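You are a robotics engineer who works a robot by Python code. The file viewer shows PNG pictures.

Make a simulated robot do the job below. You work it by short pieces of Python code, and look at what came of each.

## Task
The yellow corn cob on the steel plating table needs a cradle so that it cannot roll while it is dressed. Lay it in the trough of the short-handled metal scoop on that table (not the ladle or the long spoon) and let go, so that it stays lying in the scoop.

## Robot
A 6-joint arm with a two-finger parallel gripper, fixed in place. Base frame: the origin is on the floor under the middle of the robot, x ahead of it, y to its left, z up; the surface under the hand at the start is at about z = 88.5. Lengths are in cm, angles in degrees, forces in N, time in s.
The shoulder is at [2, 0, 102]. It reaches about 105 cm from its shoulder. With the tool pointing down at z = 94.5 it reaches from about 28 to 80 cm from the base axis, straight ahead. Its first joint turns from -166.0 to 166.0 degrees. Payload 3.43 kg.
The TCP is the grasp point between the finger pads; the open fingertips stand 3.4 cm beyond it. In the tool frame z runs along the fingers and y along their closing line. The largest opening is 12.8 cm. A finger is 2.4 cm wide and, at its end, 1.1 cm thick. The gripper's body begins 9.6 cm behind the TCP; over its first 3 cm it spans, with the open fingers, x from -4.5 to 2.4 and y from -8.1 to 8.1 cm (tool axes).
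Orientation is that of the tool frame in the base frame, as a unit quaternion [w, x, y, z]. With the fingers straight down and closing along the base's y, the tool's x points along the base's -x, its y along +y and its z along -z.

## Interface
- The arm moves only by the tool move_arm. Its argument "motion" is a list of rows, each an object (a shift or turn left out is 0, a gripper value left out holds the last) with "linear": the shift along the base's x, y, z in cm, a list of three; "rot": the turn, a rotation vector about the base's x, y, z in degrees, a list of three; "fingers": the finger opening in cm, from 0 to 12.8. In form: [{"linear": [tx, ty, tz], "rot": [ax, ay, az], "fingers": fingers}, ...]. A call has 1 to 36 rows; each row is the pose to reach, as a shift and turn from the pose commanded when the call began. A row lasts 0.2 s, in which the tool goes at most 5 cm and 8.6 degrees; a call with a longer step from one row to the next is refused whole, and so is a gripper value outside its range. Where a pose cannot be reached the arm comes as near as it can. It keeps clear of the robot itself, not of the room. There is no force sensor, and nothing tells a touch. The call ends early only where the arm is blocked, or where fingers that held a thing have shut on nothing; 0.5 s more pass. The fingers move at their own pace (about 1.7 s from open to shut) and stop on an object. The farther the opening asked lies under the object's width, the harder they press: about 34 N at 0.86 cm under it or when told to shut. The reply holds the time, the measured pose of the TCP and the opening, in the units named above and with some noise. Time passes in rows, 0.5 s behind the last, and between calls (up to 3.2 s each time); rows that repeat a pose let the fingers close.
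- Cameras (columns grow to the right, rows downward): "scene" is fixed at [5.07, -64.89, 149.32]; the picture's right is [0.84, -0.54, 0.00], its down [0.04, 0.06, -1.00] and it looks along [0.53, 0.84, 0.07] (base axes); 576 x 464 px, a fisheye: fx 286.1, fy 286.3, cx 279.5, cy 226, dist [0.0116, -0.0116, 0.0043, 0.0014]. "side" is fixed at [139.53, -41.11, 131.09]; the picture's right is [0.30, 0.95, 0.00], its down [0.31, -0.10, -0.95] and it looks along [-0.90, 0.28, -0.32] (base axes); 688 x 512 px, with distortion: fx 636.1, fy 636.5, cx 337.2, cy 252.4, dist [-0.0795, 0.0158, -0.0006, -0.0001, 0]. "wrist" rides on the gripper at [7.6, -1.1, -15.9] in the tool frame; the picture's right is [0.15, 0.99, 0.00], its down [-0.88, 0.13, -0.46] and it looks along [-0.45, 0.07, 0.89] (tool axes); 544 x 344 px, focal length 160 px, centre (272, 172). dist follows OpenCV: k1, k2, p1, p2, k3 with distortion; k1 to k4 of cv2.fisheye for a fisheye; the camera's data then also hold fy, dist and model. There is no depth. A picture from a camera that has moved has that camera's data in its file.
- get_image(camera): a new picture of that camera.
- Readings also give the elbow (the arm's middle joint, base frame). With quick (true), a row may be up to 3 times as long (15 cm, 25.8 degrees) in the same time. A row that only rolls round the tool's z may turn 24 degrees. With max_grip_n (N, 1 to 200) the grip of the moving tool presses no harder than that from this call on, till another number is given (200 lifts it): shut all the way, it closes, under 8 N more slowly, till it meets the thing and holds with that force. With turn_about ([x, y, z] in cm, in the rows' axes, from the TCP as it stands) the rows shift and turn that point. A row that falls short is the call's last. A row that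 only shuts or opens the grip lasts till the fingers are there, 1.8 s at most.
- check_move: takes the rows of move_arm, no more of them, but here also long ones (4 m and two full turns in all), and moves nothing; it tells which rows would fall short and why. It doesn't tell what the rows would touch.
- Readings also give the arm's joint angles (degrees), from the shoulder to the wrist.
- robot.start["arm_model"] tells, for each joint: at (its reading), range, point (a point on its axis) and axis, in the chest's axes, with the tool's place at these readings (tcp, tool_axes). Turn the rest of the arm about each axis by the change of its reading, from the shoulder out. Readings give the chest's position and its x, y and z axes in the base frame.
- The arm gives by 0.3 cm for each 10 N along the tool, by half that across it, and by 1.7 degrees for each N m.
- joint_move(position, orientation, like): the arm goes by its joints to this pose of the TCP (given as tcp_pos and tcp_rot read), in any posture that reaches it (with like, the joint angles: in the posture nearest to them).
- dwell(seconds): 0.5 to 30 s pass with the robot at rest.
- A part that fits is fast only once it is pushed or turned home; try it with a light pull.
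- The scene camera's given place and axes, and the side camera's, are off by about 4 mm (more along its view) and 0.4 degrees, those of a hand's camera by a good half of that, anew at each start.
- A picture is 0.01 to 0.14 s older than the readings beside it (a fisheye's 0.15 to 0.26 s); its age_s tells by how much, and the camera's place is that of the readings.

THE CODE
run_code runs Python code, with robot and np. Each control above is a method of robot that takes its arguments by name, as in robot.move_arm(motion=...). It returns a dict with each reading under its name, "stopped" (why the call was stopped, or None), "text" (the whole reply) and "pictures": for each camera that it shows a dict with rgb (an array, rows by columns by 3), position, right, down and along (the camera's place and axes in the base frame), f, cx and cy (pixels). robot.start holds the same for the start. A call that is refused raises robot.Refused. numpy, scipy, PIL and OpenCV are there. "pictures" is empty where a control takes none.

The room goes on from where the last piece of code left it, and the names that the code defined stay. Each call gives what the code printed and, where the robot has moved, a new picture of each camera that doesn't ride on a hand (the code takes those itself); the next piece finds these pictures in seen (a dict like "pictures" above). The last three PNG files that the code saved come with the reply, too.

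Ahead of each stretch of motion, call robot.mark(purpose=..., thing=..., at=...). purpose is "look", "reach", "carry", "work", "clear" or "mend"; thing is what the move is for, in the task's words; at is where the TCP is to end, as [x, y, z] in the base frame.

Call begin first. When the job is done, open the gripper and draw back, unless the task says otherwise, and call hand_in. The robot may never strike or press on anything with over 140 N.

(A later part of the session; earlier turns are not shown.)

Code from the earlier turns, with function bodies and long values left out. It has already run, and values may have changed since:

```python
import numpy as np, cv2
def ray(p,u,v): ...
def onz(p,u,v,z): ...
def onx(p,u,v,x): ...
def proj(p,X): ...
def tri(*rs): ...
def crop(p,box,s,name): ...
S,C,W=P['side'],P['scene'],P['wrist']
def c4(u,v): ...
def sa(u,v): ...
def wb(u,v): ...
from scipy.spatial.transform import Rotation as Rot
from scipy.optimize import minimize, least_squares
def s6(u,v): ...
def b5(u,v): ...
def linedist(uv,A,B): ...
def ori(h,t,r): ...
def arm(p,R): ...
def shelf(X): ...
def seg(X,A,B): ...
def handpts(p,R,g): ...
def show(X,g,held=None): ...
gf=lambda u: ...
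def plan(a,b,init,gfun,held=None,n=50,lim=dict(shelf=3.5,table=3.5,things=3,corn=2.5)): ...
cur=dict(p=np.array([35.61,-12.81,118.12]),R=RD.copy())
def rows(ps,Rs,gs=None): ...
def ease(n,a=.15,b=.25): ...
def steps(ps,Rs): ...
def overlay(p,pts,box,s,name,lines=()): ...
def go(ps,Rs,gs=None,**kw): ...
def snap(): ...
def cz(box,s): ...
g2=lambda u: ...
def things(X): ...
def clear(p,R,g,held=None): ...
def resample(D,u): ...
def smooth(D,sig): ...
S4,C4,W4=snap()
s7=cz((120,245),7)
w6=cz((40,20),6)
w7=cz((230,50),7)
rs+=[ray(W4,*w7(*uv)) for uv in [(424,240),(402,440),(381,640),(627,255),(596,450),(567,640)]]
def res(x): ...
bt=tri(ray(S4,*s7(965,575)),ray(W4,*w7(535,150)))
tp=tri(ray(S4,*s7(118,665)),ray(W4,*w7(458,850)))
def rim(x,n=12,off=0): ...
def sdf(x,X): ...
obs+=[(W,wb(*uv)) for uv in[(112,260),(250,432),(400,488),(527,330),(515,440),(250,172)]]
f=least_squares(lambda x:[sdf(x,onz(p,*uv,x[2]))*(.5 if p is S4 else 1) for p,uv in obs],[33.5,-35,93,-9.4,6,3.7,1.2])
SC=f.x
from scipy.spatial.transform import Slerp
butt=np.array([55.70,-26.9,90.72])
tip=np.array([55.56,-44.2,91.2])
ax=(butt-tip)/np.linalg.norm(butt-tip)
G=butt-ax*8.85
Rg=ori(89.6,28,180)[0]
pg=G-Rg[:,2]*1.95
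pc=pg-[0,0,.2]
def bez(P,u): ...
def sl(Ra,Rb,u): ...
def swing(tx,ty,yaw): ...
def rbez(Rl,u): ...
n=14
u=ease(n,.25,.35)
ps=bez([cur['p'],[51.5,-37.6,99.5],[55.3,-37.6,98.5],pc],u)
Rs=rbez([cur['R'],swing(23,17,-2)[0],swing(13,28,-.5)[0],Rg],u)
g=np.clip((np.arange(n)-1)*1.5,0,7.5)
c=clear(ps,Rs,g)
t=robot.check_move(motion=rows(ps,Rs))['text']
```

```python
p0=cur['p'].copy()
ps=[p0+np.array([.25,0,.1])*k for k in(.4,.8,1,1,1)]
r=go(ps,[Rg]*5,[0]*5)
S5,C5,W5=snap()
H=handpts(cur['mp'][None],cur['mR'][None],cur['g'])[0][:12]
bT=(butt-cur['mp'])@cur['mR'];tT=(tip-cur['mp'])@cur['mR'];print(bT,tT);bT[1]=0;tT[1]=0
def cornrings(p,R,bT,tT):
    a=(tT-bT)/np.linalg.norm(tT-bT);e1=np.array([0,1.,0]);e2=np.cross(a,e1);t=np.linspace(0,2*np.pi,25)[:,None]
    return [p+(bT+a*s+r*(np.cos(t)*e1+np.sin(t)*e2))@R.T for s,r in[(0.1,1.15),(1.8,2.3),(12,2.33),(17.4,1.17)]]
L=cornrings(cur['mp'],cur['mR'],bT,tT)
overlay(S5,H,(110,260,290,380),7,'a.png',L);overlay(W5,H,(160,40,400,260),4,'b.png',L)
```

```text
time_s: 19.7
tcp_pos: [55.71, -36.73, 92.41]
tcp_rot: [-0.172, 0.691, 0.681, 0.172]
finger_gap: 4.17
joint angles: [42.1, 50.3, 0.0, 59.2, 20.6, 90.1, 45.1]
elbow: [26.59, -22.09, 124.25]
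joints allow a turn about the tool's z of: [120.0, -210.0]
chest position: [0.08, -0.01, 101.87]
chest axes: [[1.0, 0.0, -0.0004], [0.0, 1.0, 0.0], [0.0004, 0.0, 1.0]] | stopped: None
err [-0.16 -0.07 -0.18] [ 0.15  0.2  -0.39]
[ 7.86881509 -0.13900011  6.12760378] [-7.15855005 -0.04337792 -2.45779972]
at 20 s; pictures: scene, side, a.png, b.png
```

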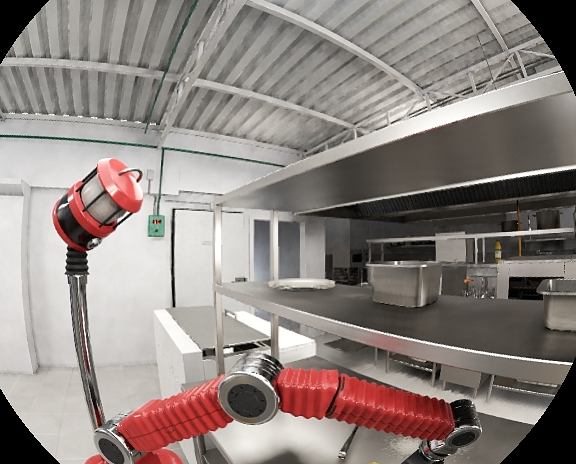

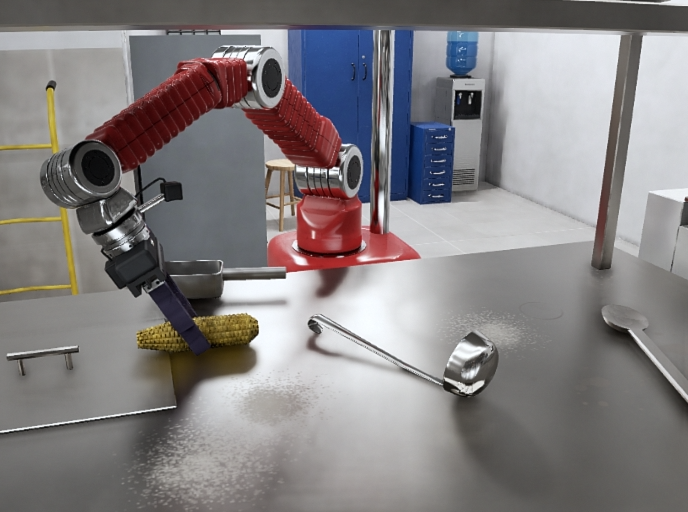

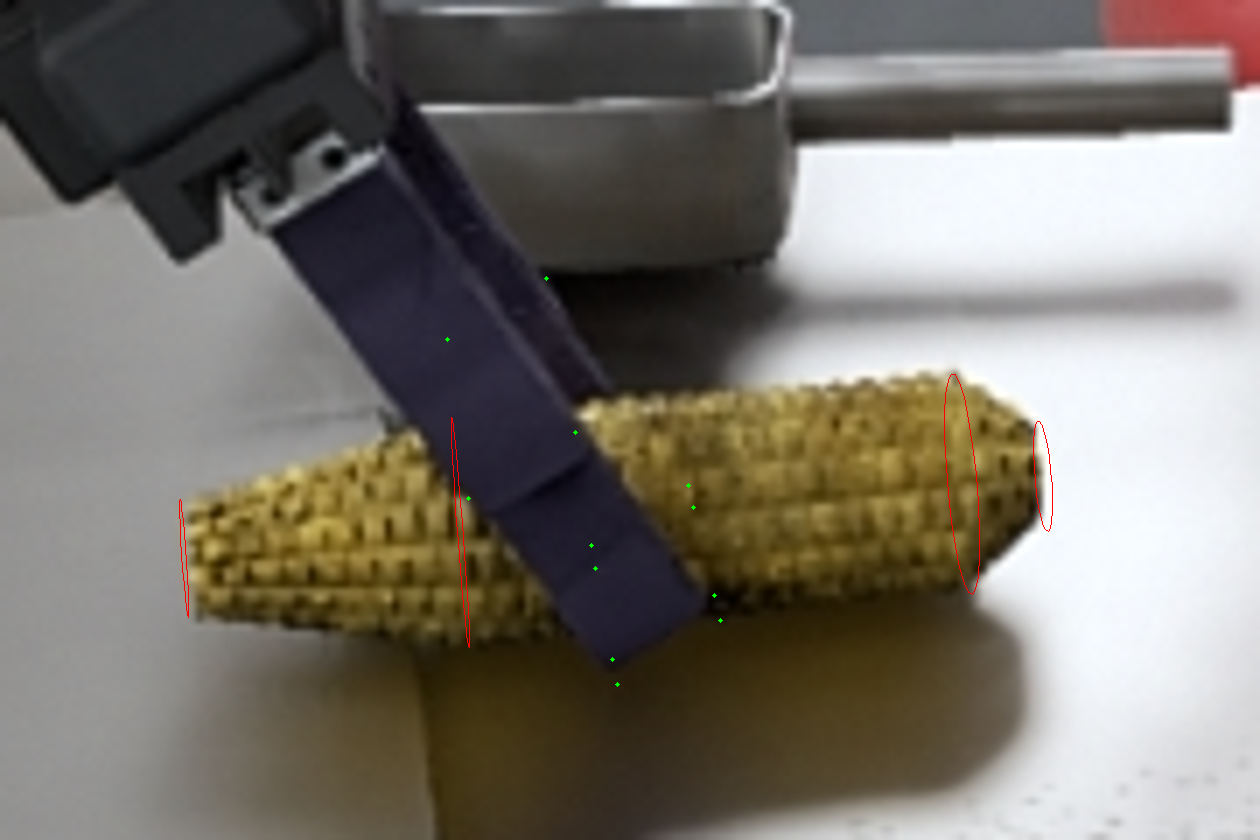

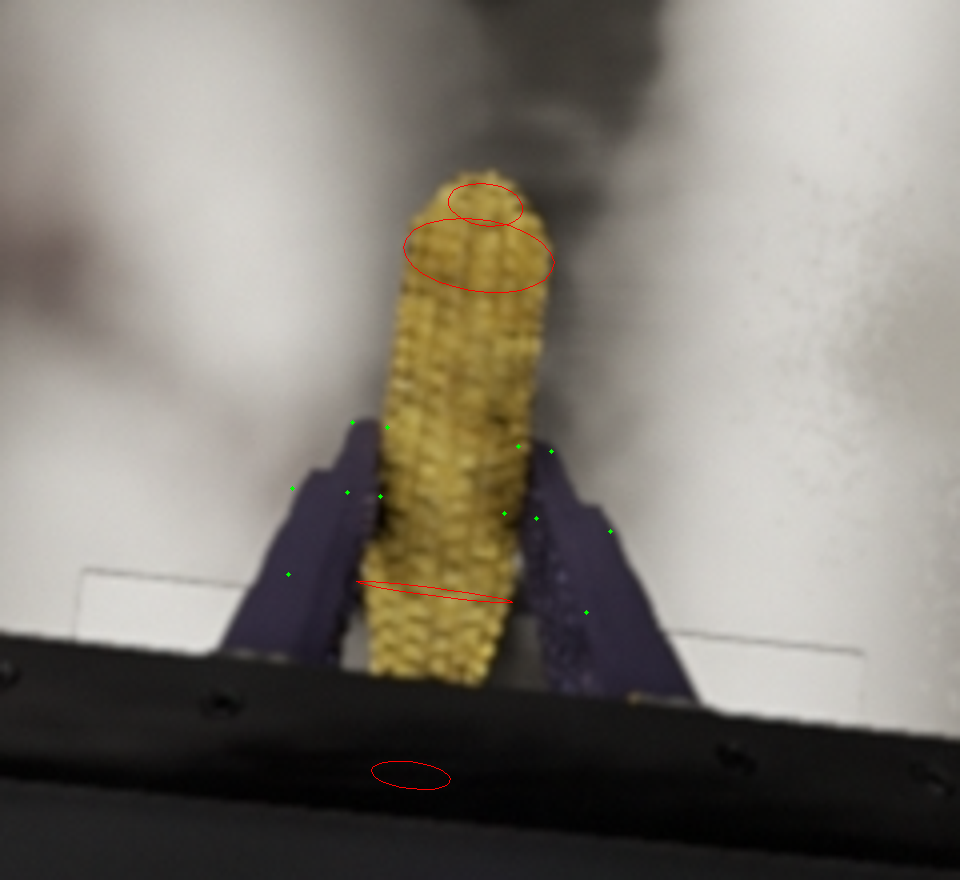

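```python
sa_=np.array([np.sin(np.radians(11.8)),np.cos(np.radians(11.8)),0]); sl_=np.array([sa_[1],-sa_[0],0]); sc0=np.array([SC[0],SC[1],0])
Rp=lambda tau:ori(-101.8,tau,0)[0]
pf=sc0-2.6*sa_+[0,0,96.8]; pp=sc0-3.2*sa_+[0,0,101.8]
held=[bT+(tT-bT)*k for k in(.1,.3,.5,.7,.93)]
n=18;u=ease(n,.3,.35)
ps=bez([cur['p'],cur['p']+[-.5,-.5,6],[45,-38.5,102.5],pp],u);Rs=rbez([cur['R'],swing(8,32,-1)[0],swing(14,24,-7)[0],Rp(0)],u)
c=clear(ps,Rs,4.2,held)
print(list(c));print(np.c_[ps,np.array(list(c.values())).T].round(1));print(steps(ps,Rs))
t=robot.check_move(motion=rows(ps,Rs))['text'];print(t)
def look(box=(110,190,300,320)):
    global S6,C6,W6
    S6,C6,W6=snap();H=handpts(cur['mp'][None],cur['mR'][None],cur['g'])[0][:12]
    L=cornrings(cur['mp'],cur['mR'],bT,tT)+[rim(SC)]
    overlay(S6,H,box,7,'a.png',L);overlay(W6,H,(170,40,380,240),5,'b.png',L)
if 'every row is in reach' in t and c['shelf'].min()>2.8 and c['things'].min()>.9:
    robot.mark(purpose='carry',thing='yellow corn cob',at=pf.round(1).tolist())
    r=go(ps,Rs);look()
```

```text
['shelf', 'table', 'things', 'corn', 'd', 'j6', 'j7', 'j7m']
[[ 55.9 -36.7  92.7   5.3   0.3   4.9   9.   73.5  90.1  44.7  23.1]
 [ 55.8 -36.7  93.1   5.1   0.7   4.8   9.   73.5  90.1  44.5  23.1]
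 [ 55.6 -36.8  93.8   4.8   1.4   4.9   9.   73.3  90.1  44.2  23.2]
 [ 55.3 -36.9  94.7   4.4   2.4   5.    9.   73.   89.9  43.7  23.3]
 [ 54.6 -37.   95.8   4.2   3.5   5.4   9.   72.4  89.3  43.   23.4]
 [ 53.4 -37.2  97.    3.7   4.6   6.1   9.   71.5  88.2  42.3  23.5]
 [ 52.  -37.4  98.1   3.4   5.6   7.2   9.   70.3  86.6  41.6  23.7]
 [ 50.3 -37.6  99.    2.9   6.4   8.7   9.   68.9  84.8  41.1  23.8]
 [ 48.3 -37.8  99.9   3.2   7.    8.1   9.   67.4  82.6  40.8  23.8]
 [ 46.1 -37.9 100.6   3.2   7.3   6.4   9.   65.7  80.2  40.9  23.8]
 [ 43.7 -38.1 101.2   3.1   7.5   5.1   9.   63.8  77.5  41.4  23.7]
 [ 41.1 -38.2 101.6   2.4   7.3   4.5   9.   61.9  74.6  42.5  23.5]
 [ 38.8 -38.2 101.8   2.4   7.1   3.    9.   60.   71.7  44.1  23.2]
 [ 36.8 -38.2 101.9   2.9   6.7   2.1   9.   58.4  69.3  45.9  22.8]
 [ 35.2 -38.2 101.9   3.4   6.3   1.7   9.   57.   67.3  47.8  22.4]
 [ 34.  -38.2 101.8   3.8   6.    1.4   9.   56.   65.9  49.5  22.1]
 [ 33.3 -38.2 101.8   4.1   5.8   1.2   9.   55.4  65.1  50.6  21.9]
 [ 33.1 -38.2 101.8   4.2   5.7   1.1   9.   55.2  64.8  50.9  21.8]]
(np.float64(2.6003219124668484), np.float64(4.249345074281982))
every row is in reach
at 20 s; pictures: scene, side
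```

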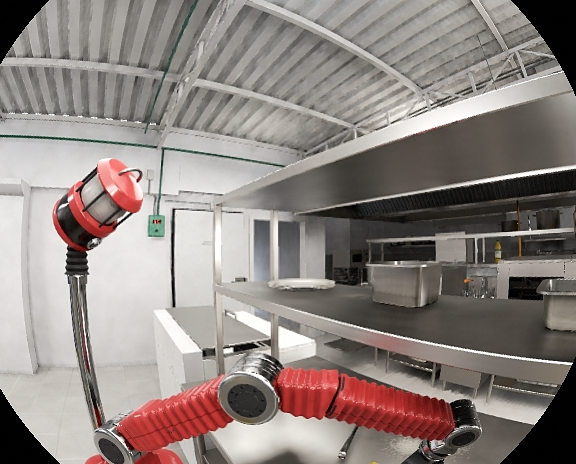

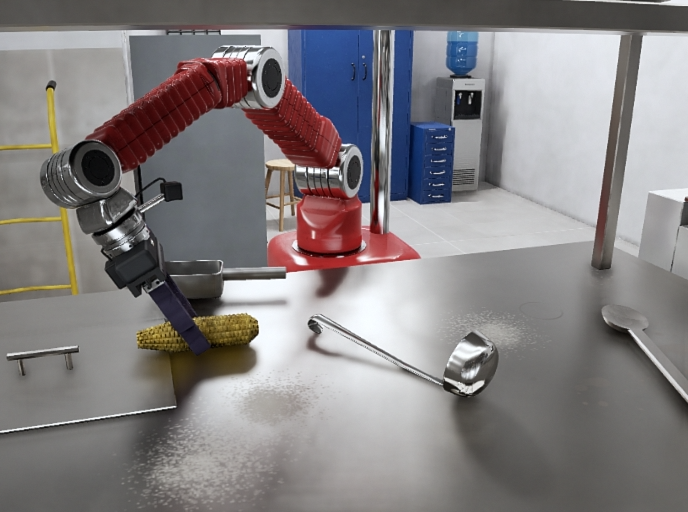

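```python
pp=sc0-3.3*sa_+[0,0,101.3]
ps=bez([cur['p'],cur['p']+[-.5,-.5,5.5],[45,-38.5,101.3],pp],u);Rs=rbez([cur['R'],swing(8,32,-1)[0],swing(17,26,-7)[0],Rp(-4)],u)
c=clear(ps,Rs,4.2,held);print(c['shelf'].round(1),c['things'].round(1),steps(ps,Rs))
t=robot.check_move(motion=rows(ps,Rs))['text'];print(t)
if 'every row is in reach' in t and c['shelf'].min()>2.8 and c['things'].min()>.9:
    robot.mark(purpose='carry',thing='yellow corn cob',at=pf.round(1).tolist())
    r=go(ps,Rs);look()
```

```text
[5.3 5.1 4.9 4.5 4.3 4.  4.  3.6 3.9 4.2 4.3 3.7 3.7 3.9 4.3 4.6 4.7 4.8] [4.9 4.8 4.9 5.  5.3 5.9 7.  8.3 7.9 6.1 4.5 3.8 2.7 1.9 1.6 1.3 1.1 1.1] (np.float64(2.605419021353147), np.float64(3.9402504775722242))
every row is in reach
time_s: 23.6
tcp_pos: [33.18, -38.31, 101.27]
tcp_rot: [-0.023, 0.776, 0.63, 0.026]
finger_gap: 4.17
joint angles: [52.6, 12.4, 0.0, 102.9, 3.3, 67.4, 48.0]
elbow: [9.6, -9.86, 139.83]
joints allow a turn about the tool's z of: [120.0, -220.0]
chest position: [0.06, -0.0, 101.87]
chest axes: [[1.0, 0.0, -0.0002], [0.0, 1.0, 0.0], [0.0002, 0.0, 1.0]] | stopped: None
err [ 0.09 -0.03 -0.03] [ 0.01  0.17 -0.05]
at 24 s; pictures: scene, side, a.png, b.png
```

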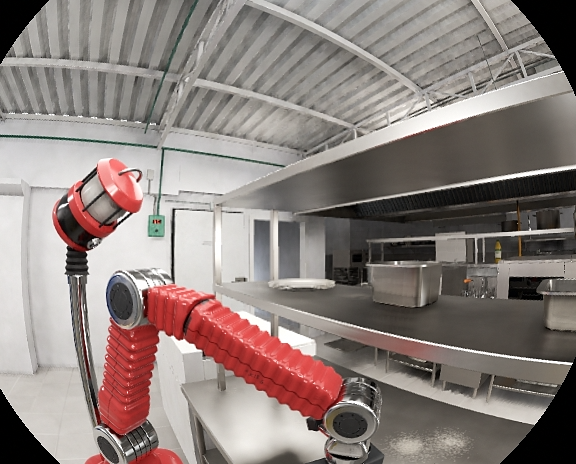

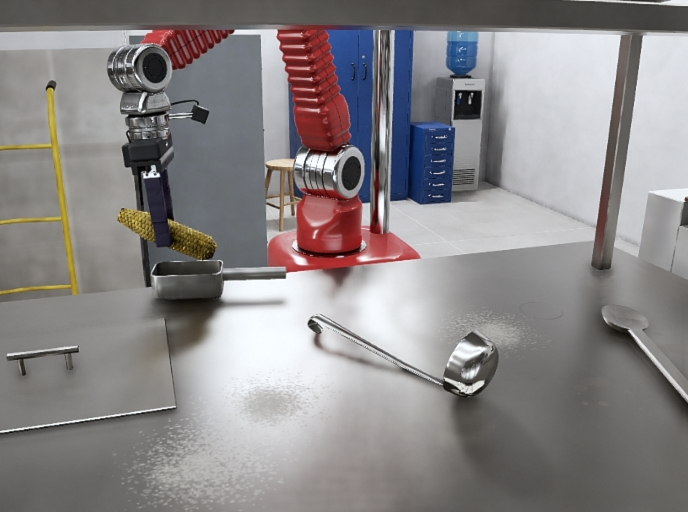

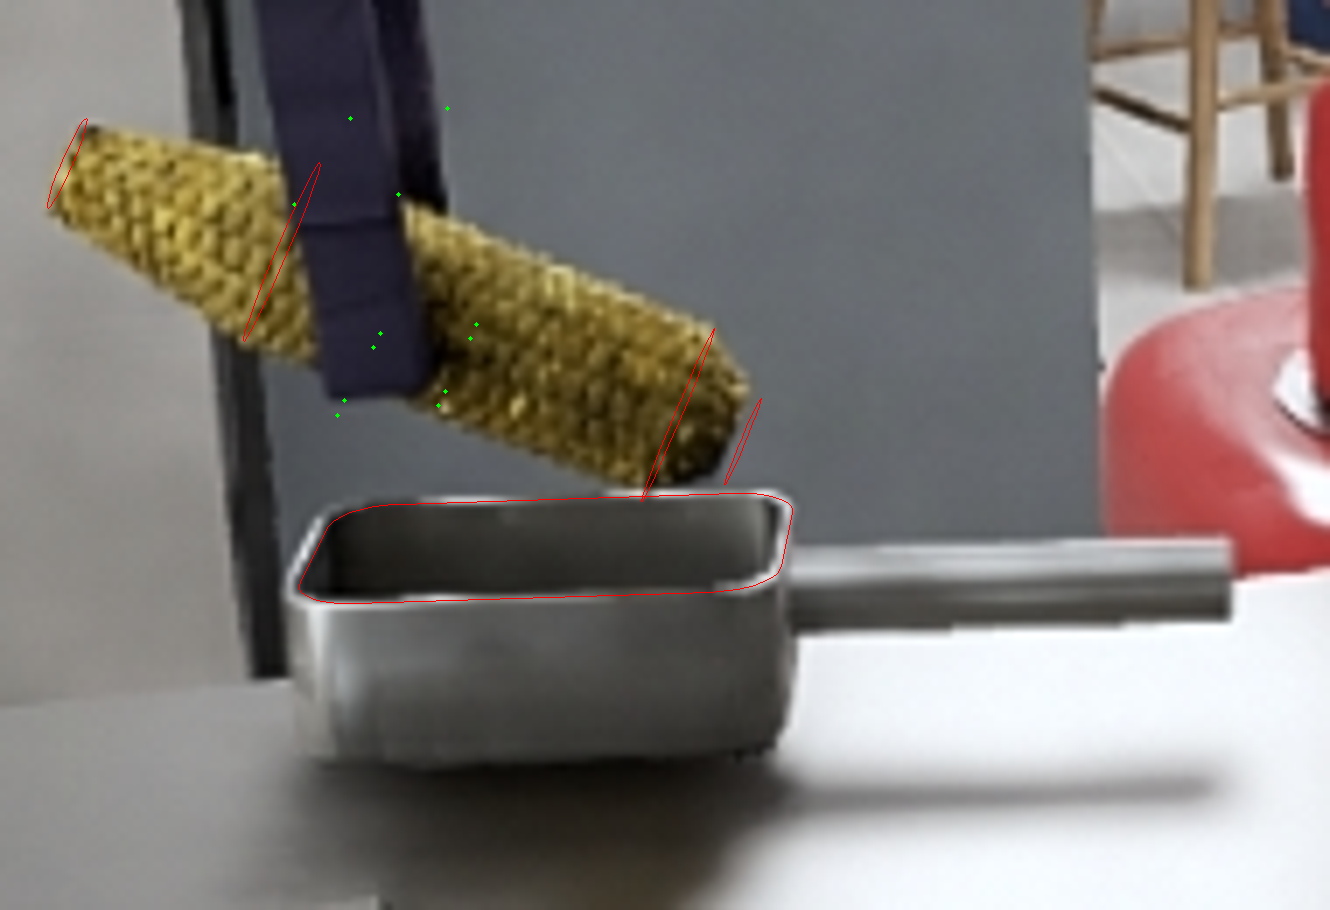

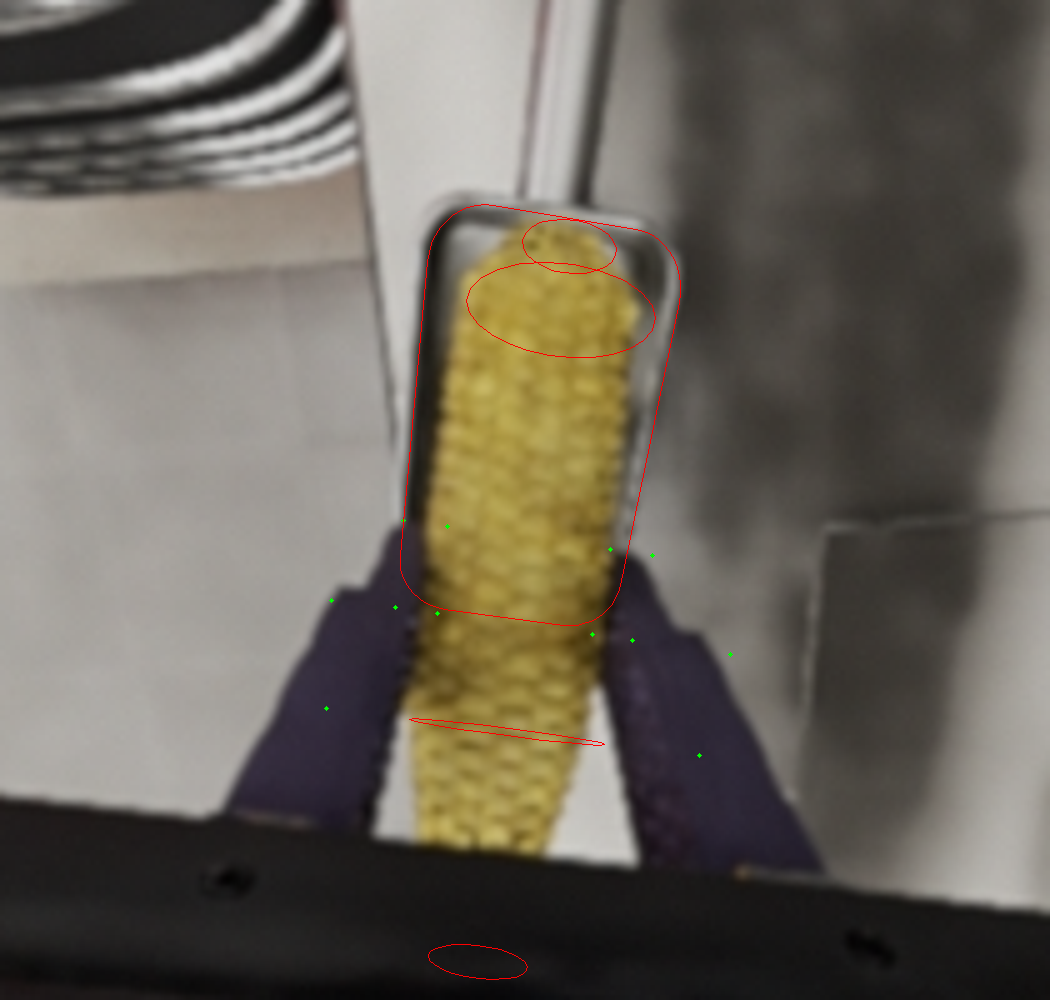

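```python
pf=sc0-2.5*sa_+[0,0,96.8]
u=ease(8,.3,.5)
ps=bez([cur['p'],pf],u);Rs=sl(cur['R'],Rp(7),u)
for p,R in zip(ps,Rs):
    Q=np.vstack(cornrings(p,R,bT,tT)); print(round(((Q-sc0)@sa_).max(),2),round(Q[:,2].min(),2),round(handpts(p[None],R[None],4.2)[0][:,2].min(),2))
r=go(ps,Rs);look()
```

```text
5.38 94.21 97.64
5.37 93.49 97.08
5.34 92.35 96.19
5.3 91.22 95.21
5.25 90.23 94.36
5.21 89.49 93.76
5.18 89.05 93.4
5.17 88.9 93.28
time_s: 25.6
tcp_pos: [33.22, -37.44, 96.78]
tcp_rot: [0.038, 0.775, 0.629, -0.046]
finger_gap: 4.17
joint angles: [47.5, 10.4, 0.0, 112.6, -6.9, 53.2, 58.4]
elbow: [9.83, -8.34, 140.18]
joints allow a turn about the tool's z of: [110.0, -230.0]
chest position: [0.06, -0.0, 101.87]
chest axes: [[1.0, 0.0, -0.0002], [0.0, 1.0, 0.0], [0.0002, 0.0, 1.0]] | stopped: None
err [-0.03  0.06 -0.02] [ 0.14 -0.09 -0.07]
at 26 s; pictures: scene, side, a.png, b.png
```

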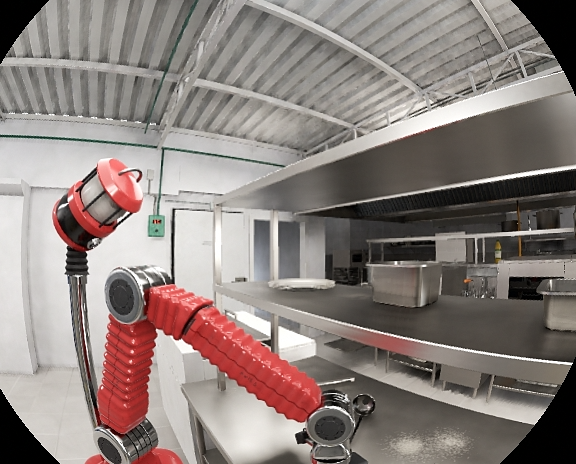

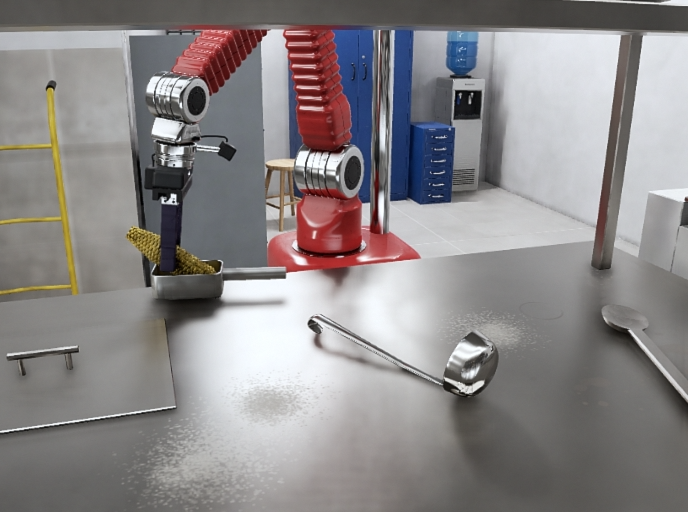

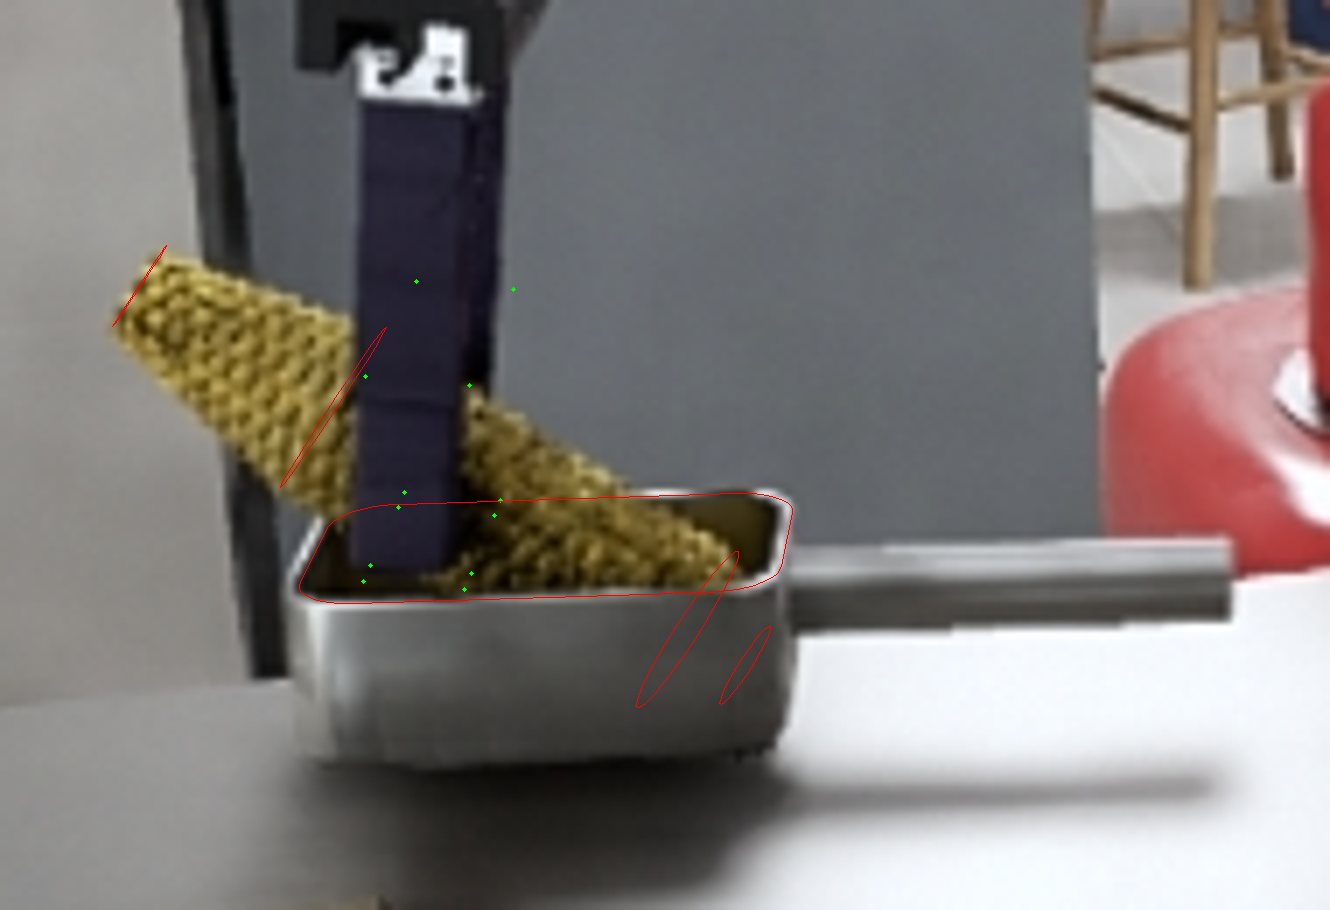

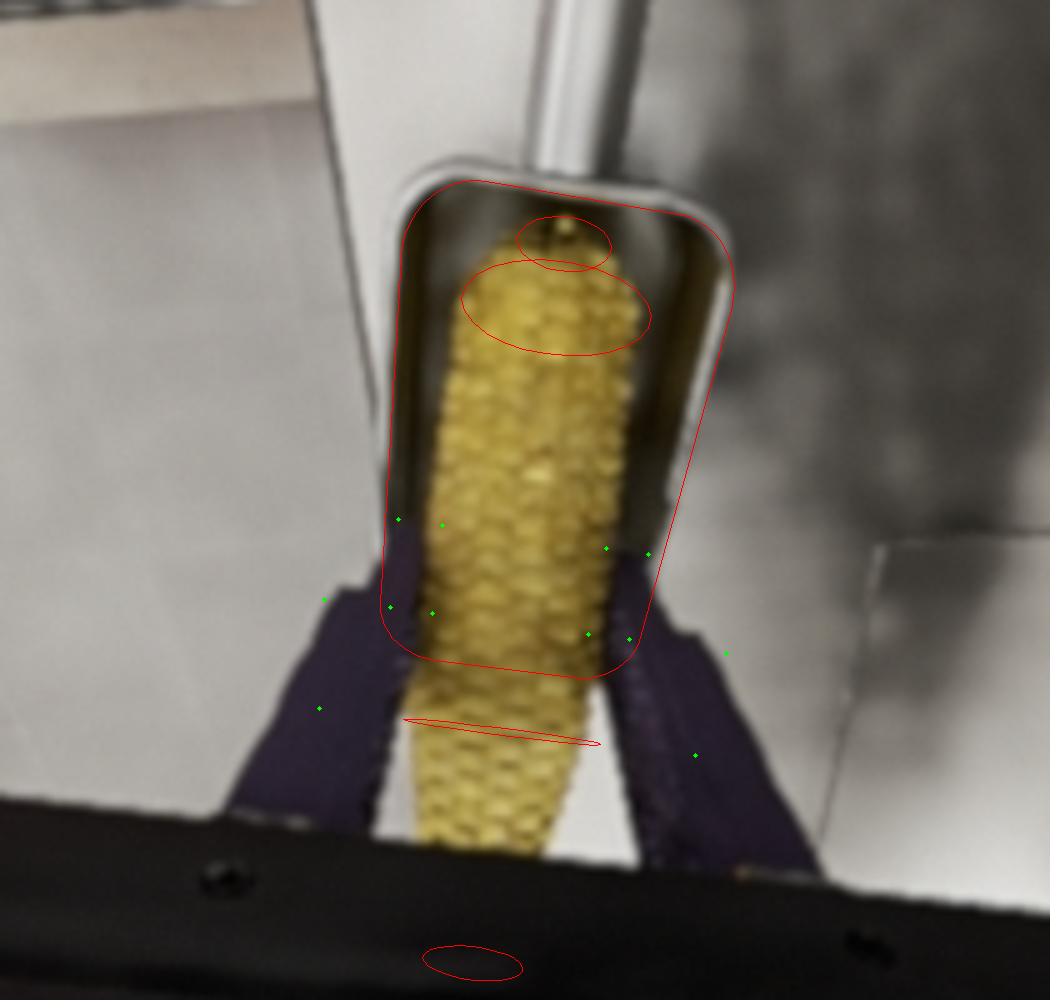

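```python
p0=cur['p'].copy();p1=p0+.35*sa_+[0,0,-.15]
robot.mark(purpose='carry',thing='yellow corn cob',at=p1.round(1).tolist())
r=go([(p0+p1)/2,p1],[cur['R']]*2)
robot.mark(purpose='clear',thing='yellow corn cob',at=p1.round(1).tolist())
r=go([p1]*3,[cur['R']]*3,[4.5,5.2,7.5]);look()
crop(S6,(110,190,300,320),7,'a.png')
```

```text
time_s: 26.3
tcp_pos: [33.26, -37.28, 96.87]
tcp_rot: [0.039, 0.775, 0.63, -0.046]
finger_gap: 4.17
joint angles: [47.2, 10.1, 0.0, 113.0, -7.0, 53.0, 58.8]
elbow: [9.62, -8.16, 140.33]
joints allow a turn about the tool's z of: [110.0, -230.0]
chest position: [0.05, -0.0, 101.87]
chest axes: [[1.0, 0.0, -0.0001], [0.0, 1.0, 0.0], [0.0001, 0.0, 1.0]] | stopped: None
err [-0.06 -0.12  0.22] [ 0.06 -0.16  0.02]
time_s: 27.7
tcp_pos: [33.36, -37.31, 96.71]
tcp_rot: [0.038, 0.774, 0.63, -0.049]
finger_gap: 7.55
joint angles: [46.9, 10.4, 0.0, 113.0, -7.5, 52.9, 59.2]
elbow: [9.54, -7.99, 140.45]
joints allow a turn about the tool's z of: [110.0, -230.0]
chest position: [0.06, -0.0, 101.87]
chest axes: [[1.0, 0.0, -0.0002], [0.0, 1.0, 0.0], [0.0002, 0.0, 1.0]] | stopped: None
err [ 0.04 -0.15  0.06] [-0.07  0.19  0.08]
at 28 s; pictures: scene, side, b.png, a.png
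```

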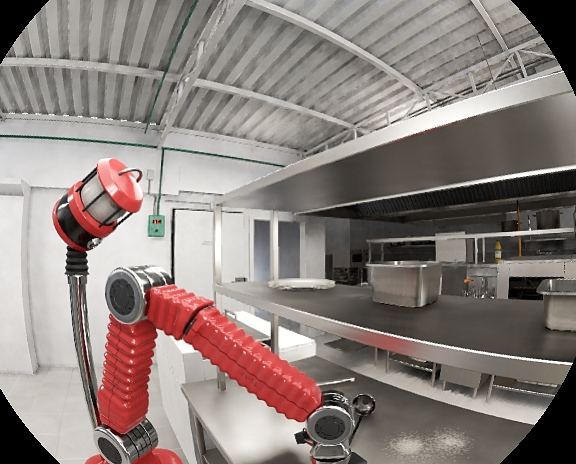

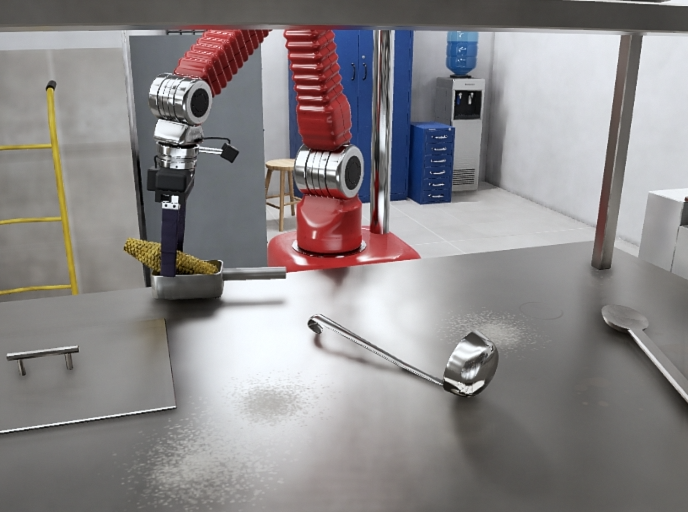

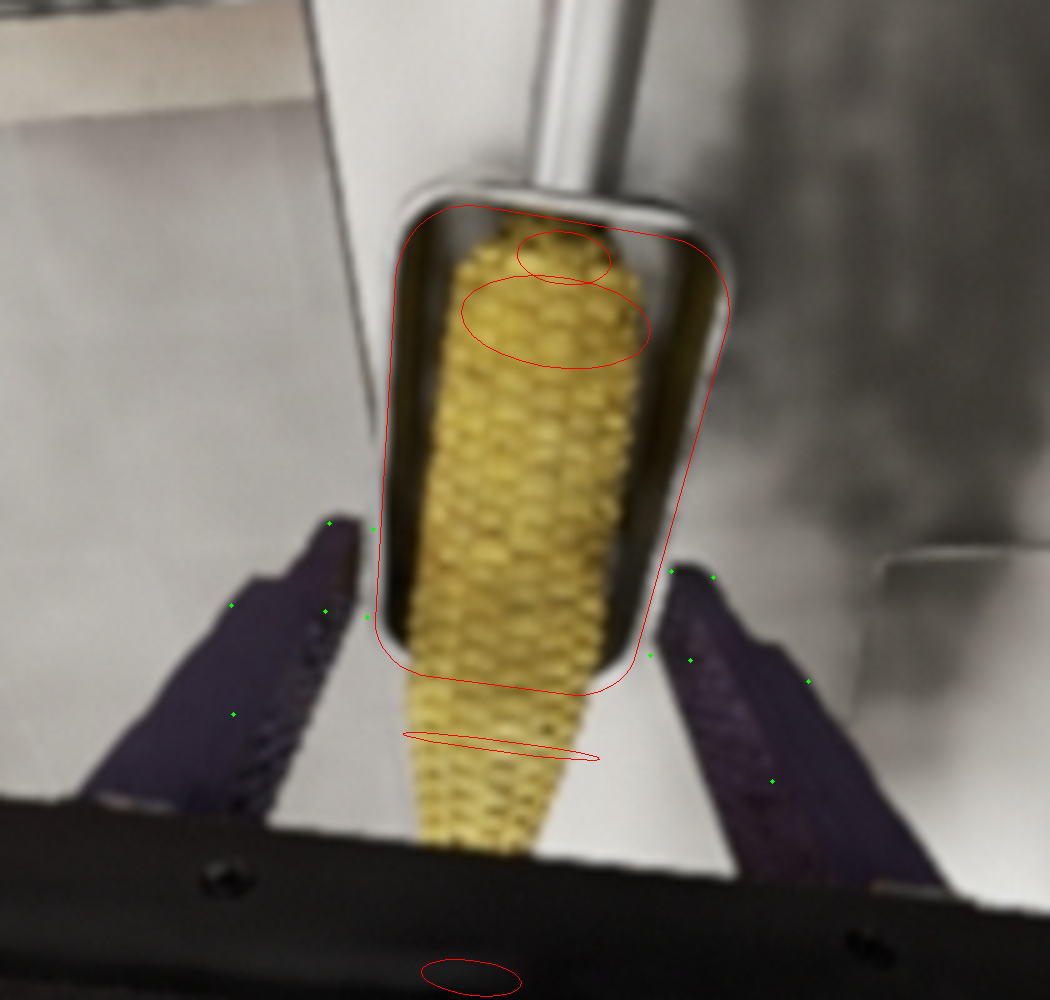

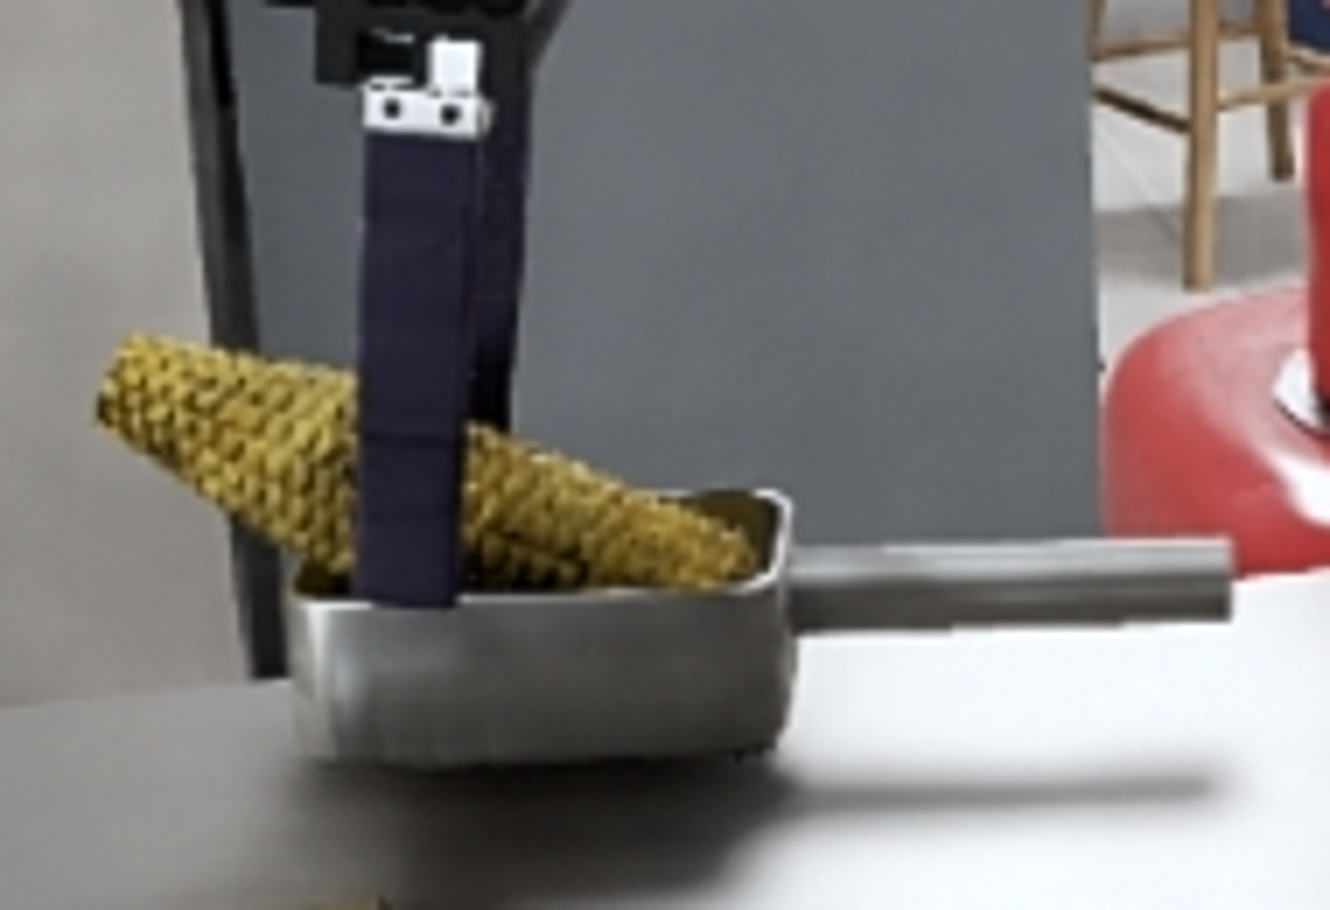

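```python
p0=cur['p'].copy();pe=p0+[-4,1.5,16]
u=ease(9,.3,.35);ps=bez([p0,p0+[0,.8,9],pe],u);Rs=np.array([cur['R']]*9);g=np.minimum(12.8,7.5+9*u)
c=clear(ps,Rs,g);print(c['shelf'].round(1),steps(ps,Rs))
t=robot.check_move(motion=rows(ps,Rs))['text'];print(t)
if 'every row is in reach' in t and c['shelf'].min()>2.8:
    robot.mark(purpose='clear',thing='yellow corn cob',at=pe.round(1).tolist())
    r=go(ps,Rs,g);S7,C7,W7=snap()
    crop(S7,(110,190,300,320),7,'a.png');crop(W7,(190,40,370,200),5,'b.png')
```

```text
[7.4 6.1 4.3 3.2 3.3 4.2 5.  5.8 6. ] (np.float64(2.7709505281373725), np.float64(0.0))
every row is in reach
time_s: 30.0
tcp_pos: [29.32, -35.75, 112.54]
tcp_rot: [0.039, 0.775, 0.629, -0.047]
finger_gap: 12.75
joint angles: [49.5, -1.7, 0.0, 103.5, -5.7, 73.8, 53.6]
elbow: [3.73, -2.3, 142.1]
joints allow a turn about the tool's z of: [110.0, -220.0]
chest position: [0.06, -0.0, 101.87]
chest axes: [[1.0, 0.0, -0.0002], [0.0, 1.0, 0.0], [0.0002, 0.0, 1.0]] | stopped: None
err [-0.   -0.09 -0.11] [-0.02 -0.07 -0.07]
at 30 s; pictures: scene, side, a.png, b.png
```

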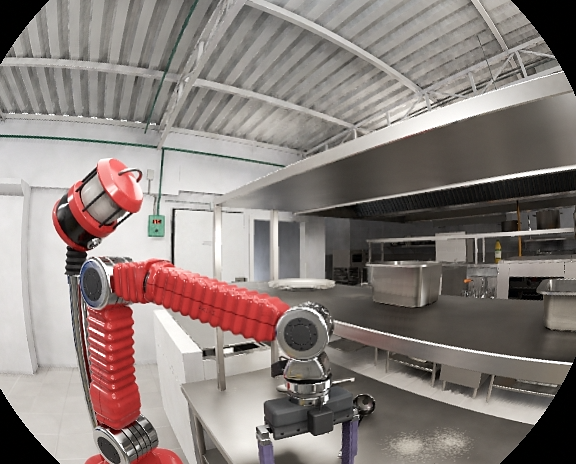

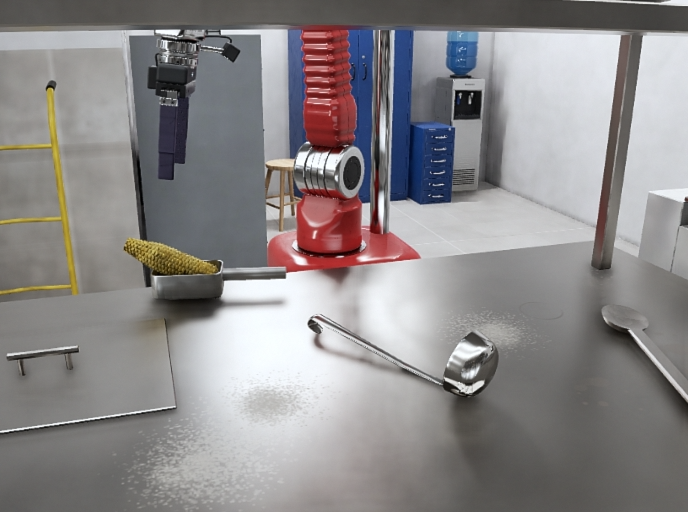

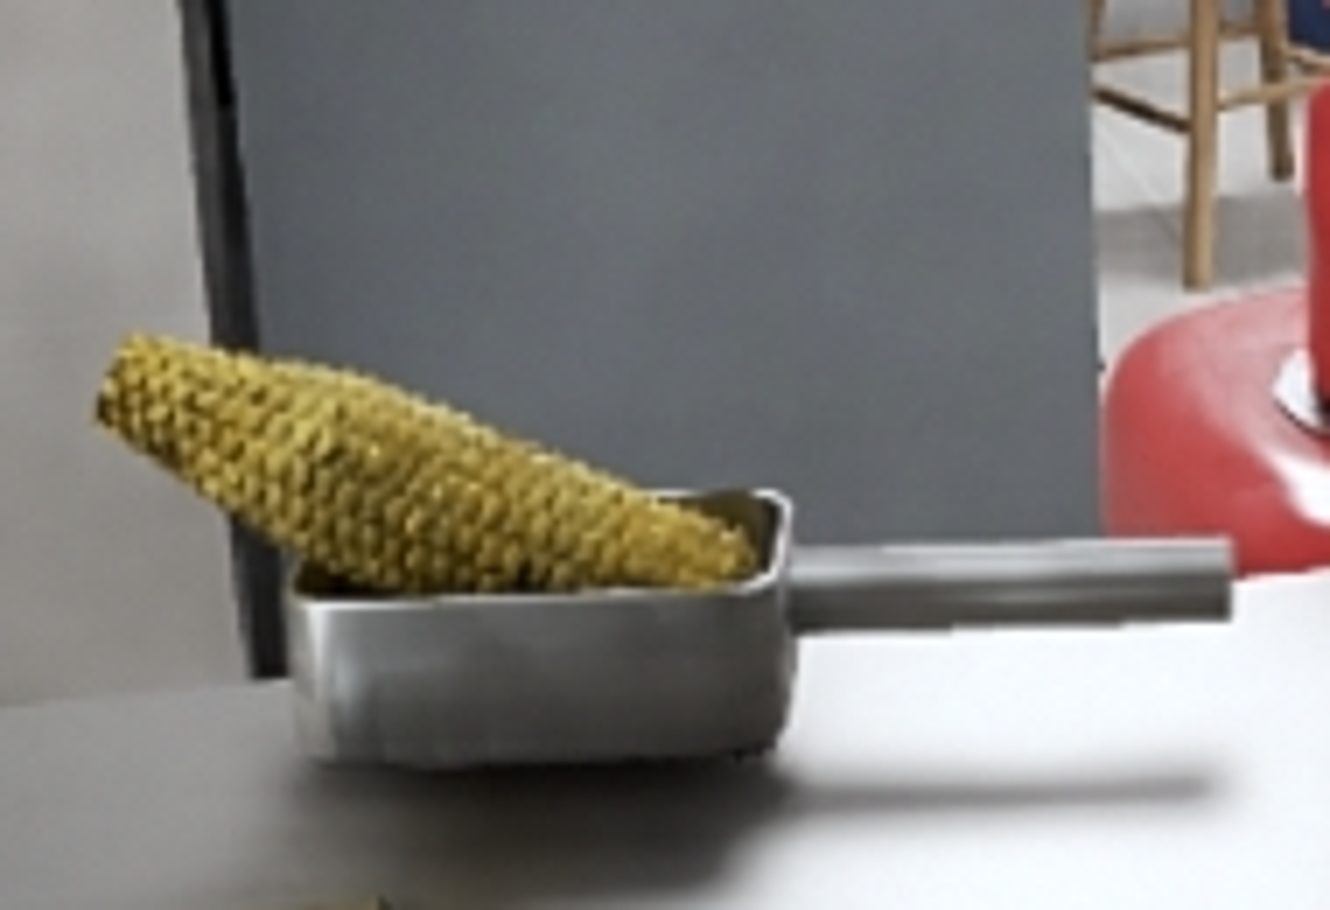

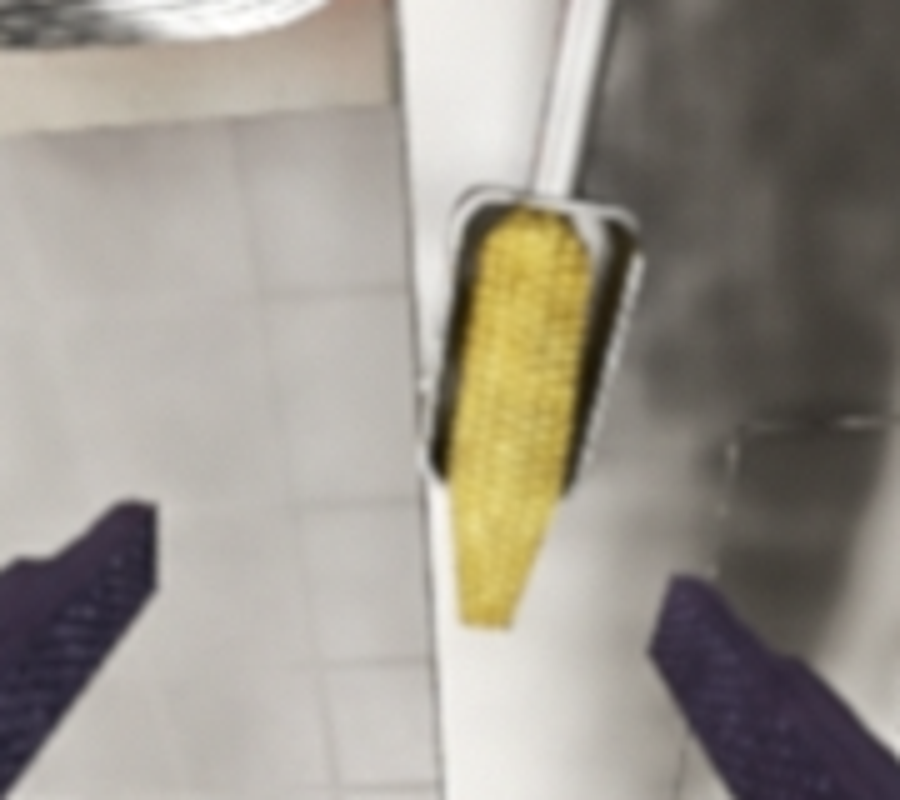

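Request:
hand_in()

```text
Handed in.
```

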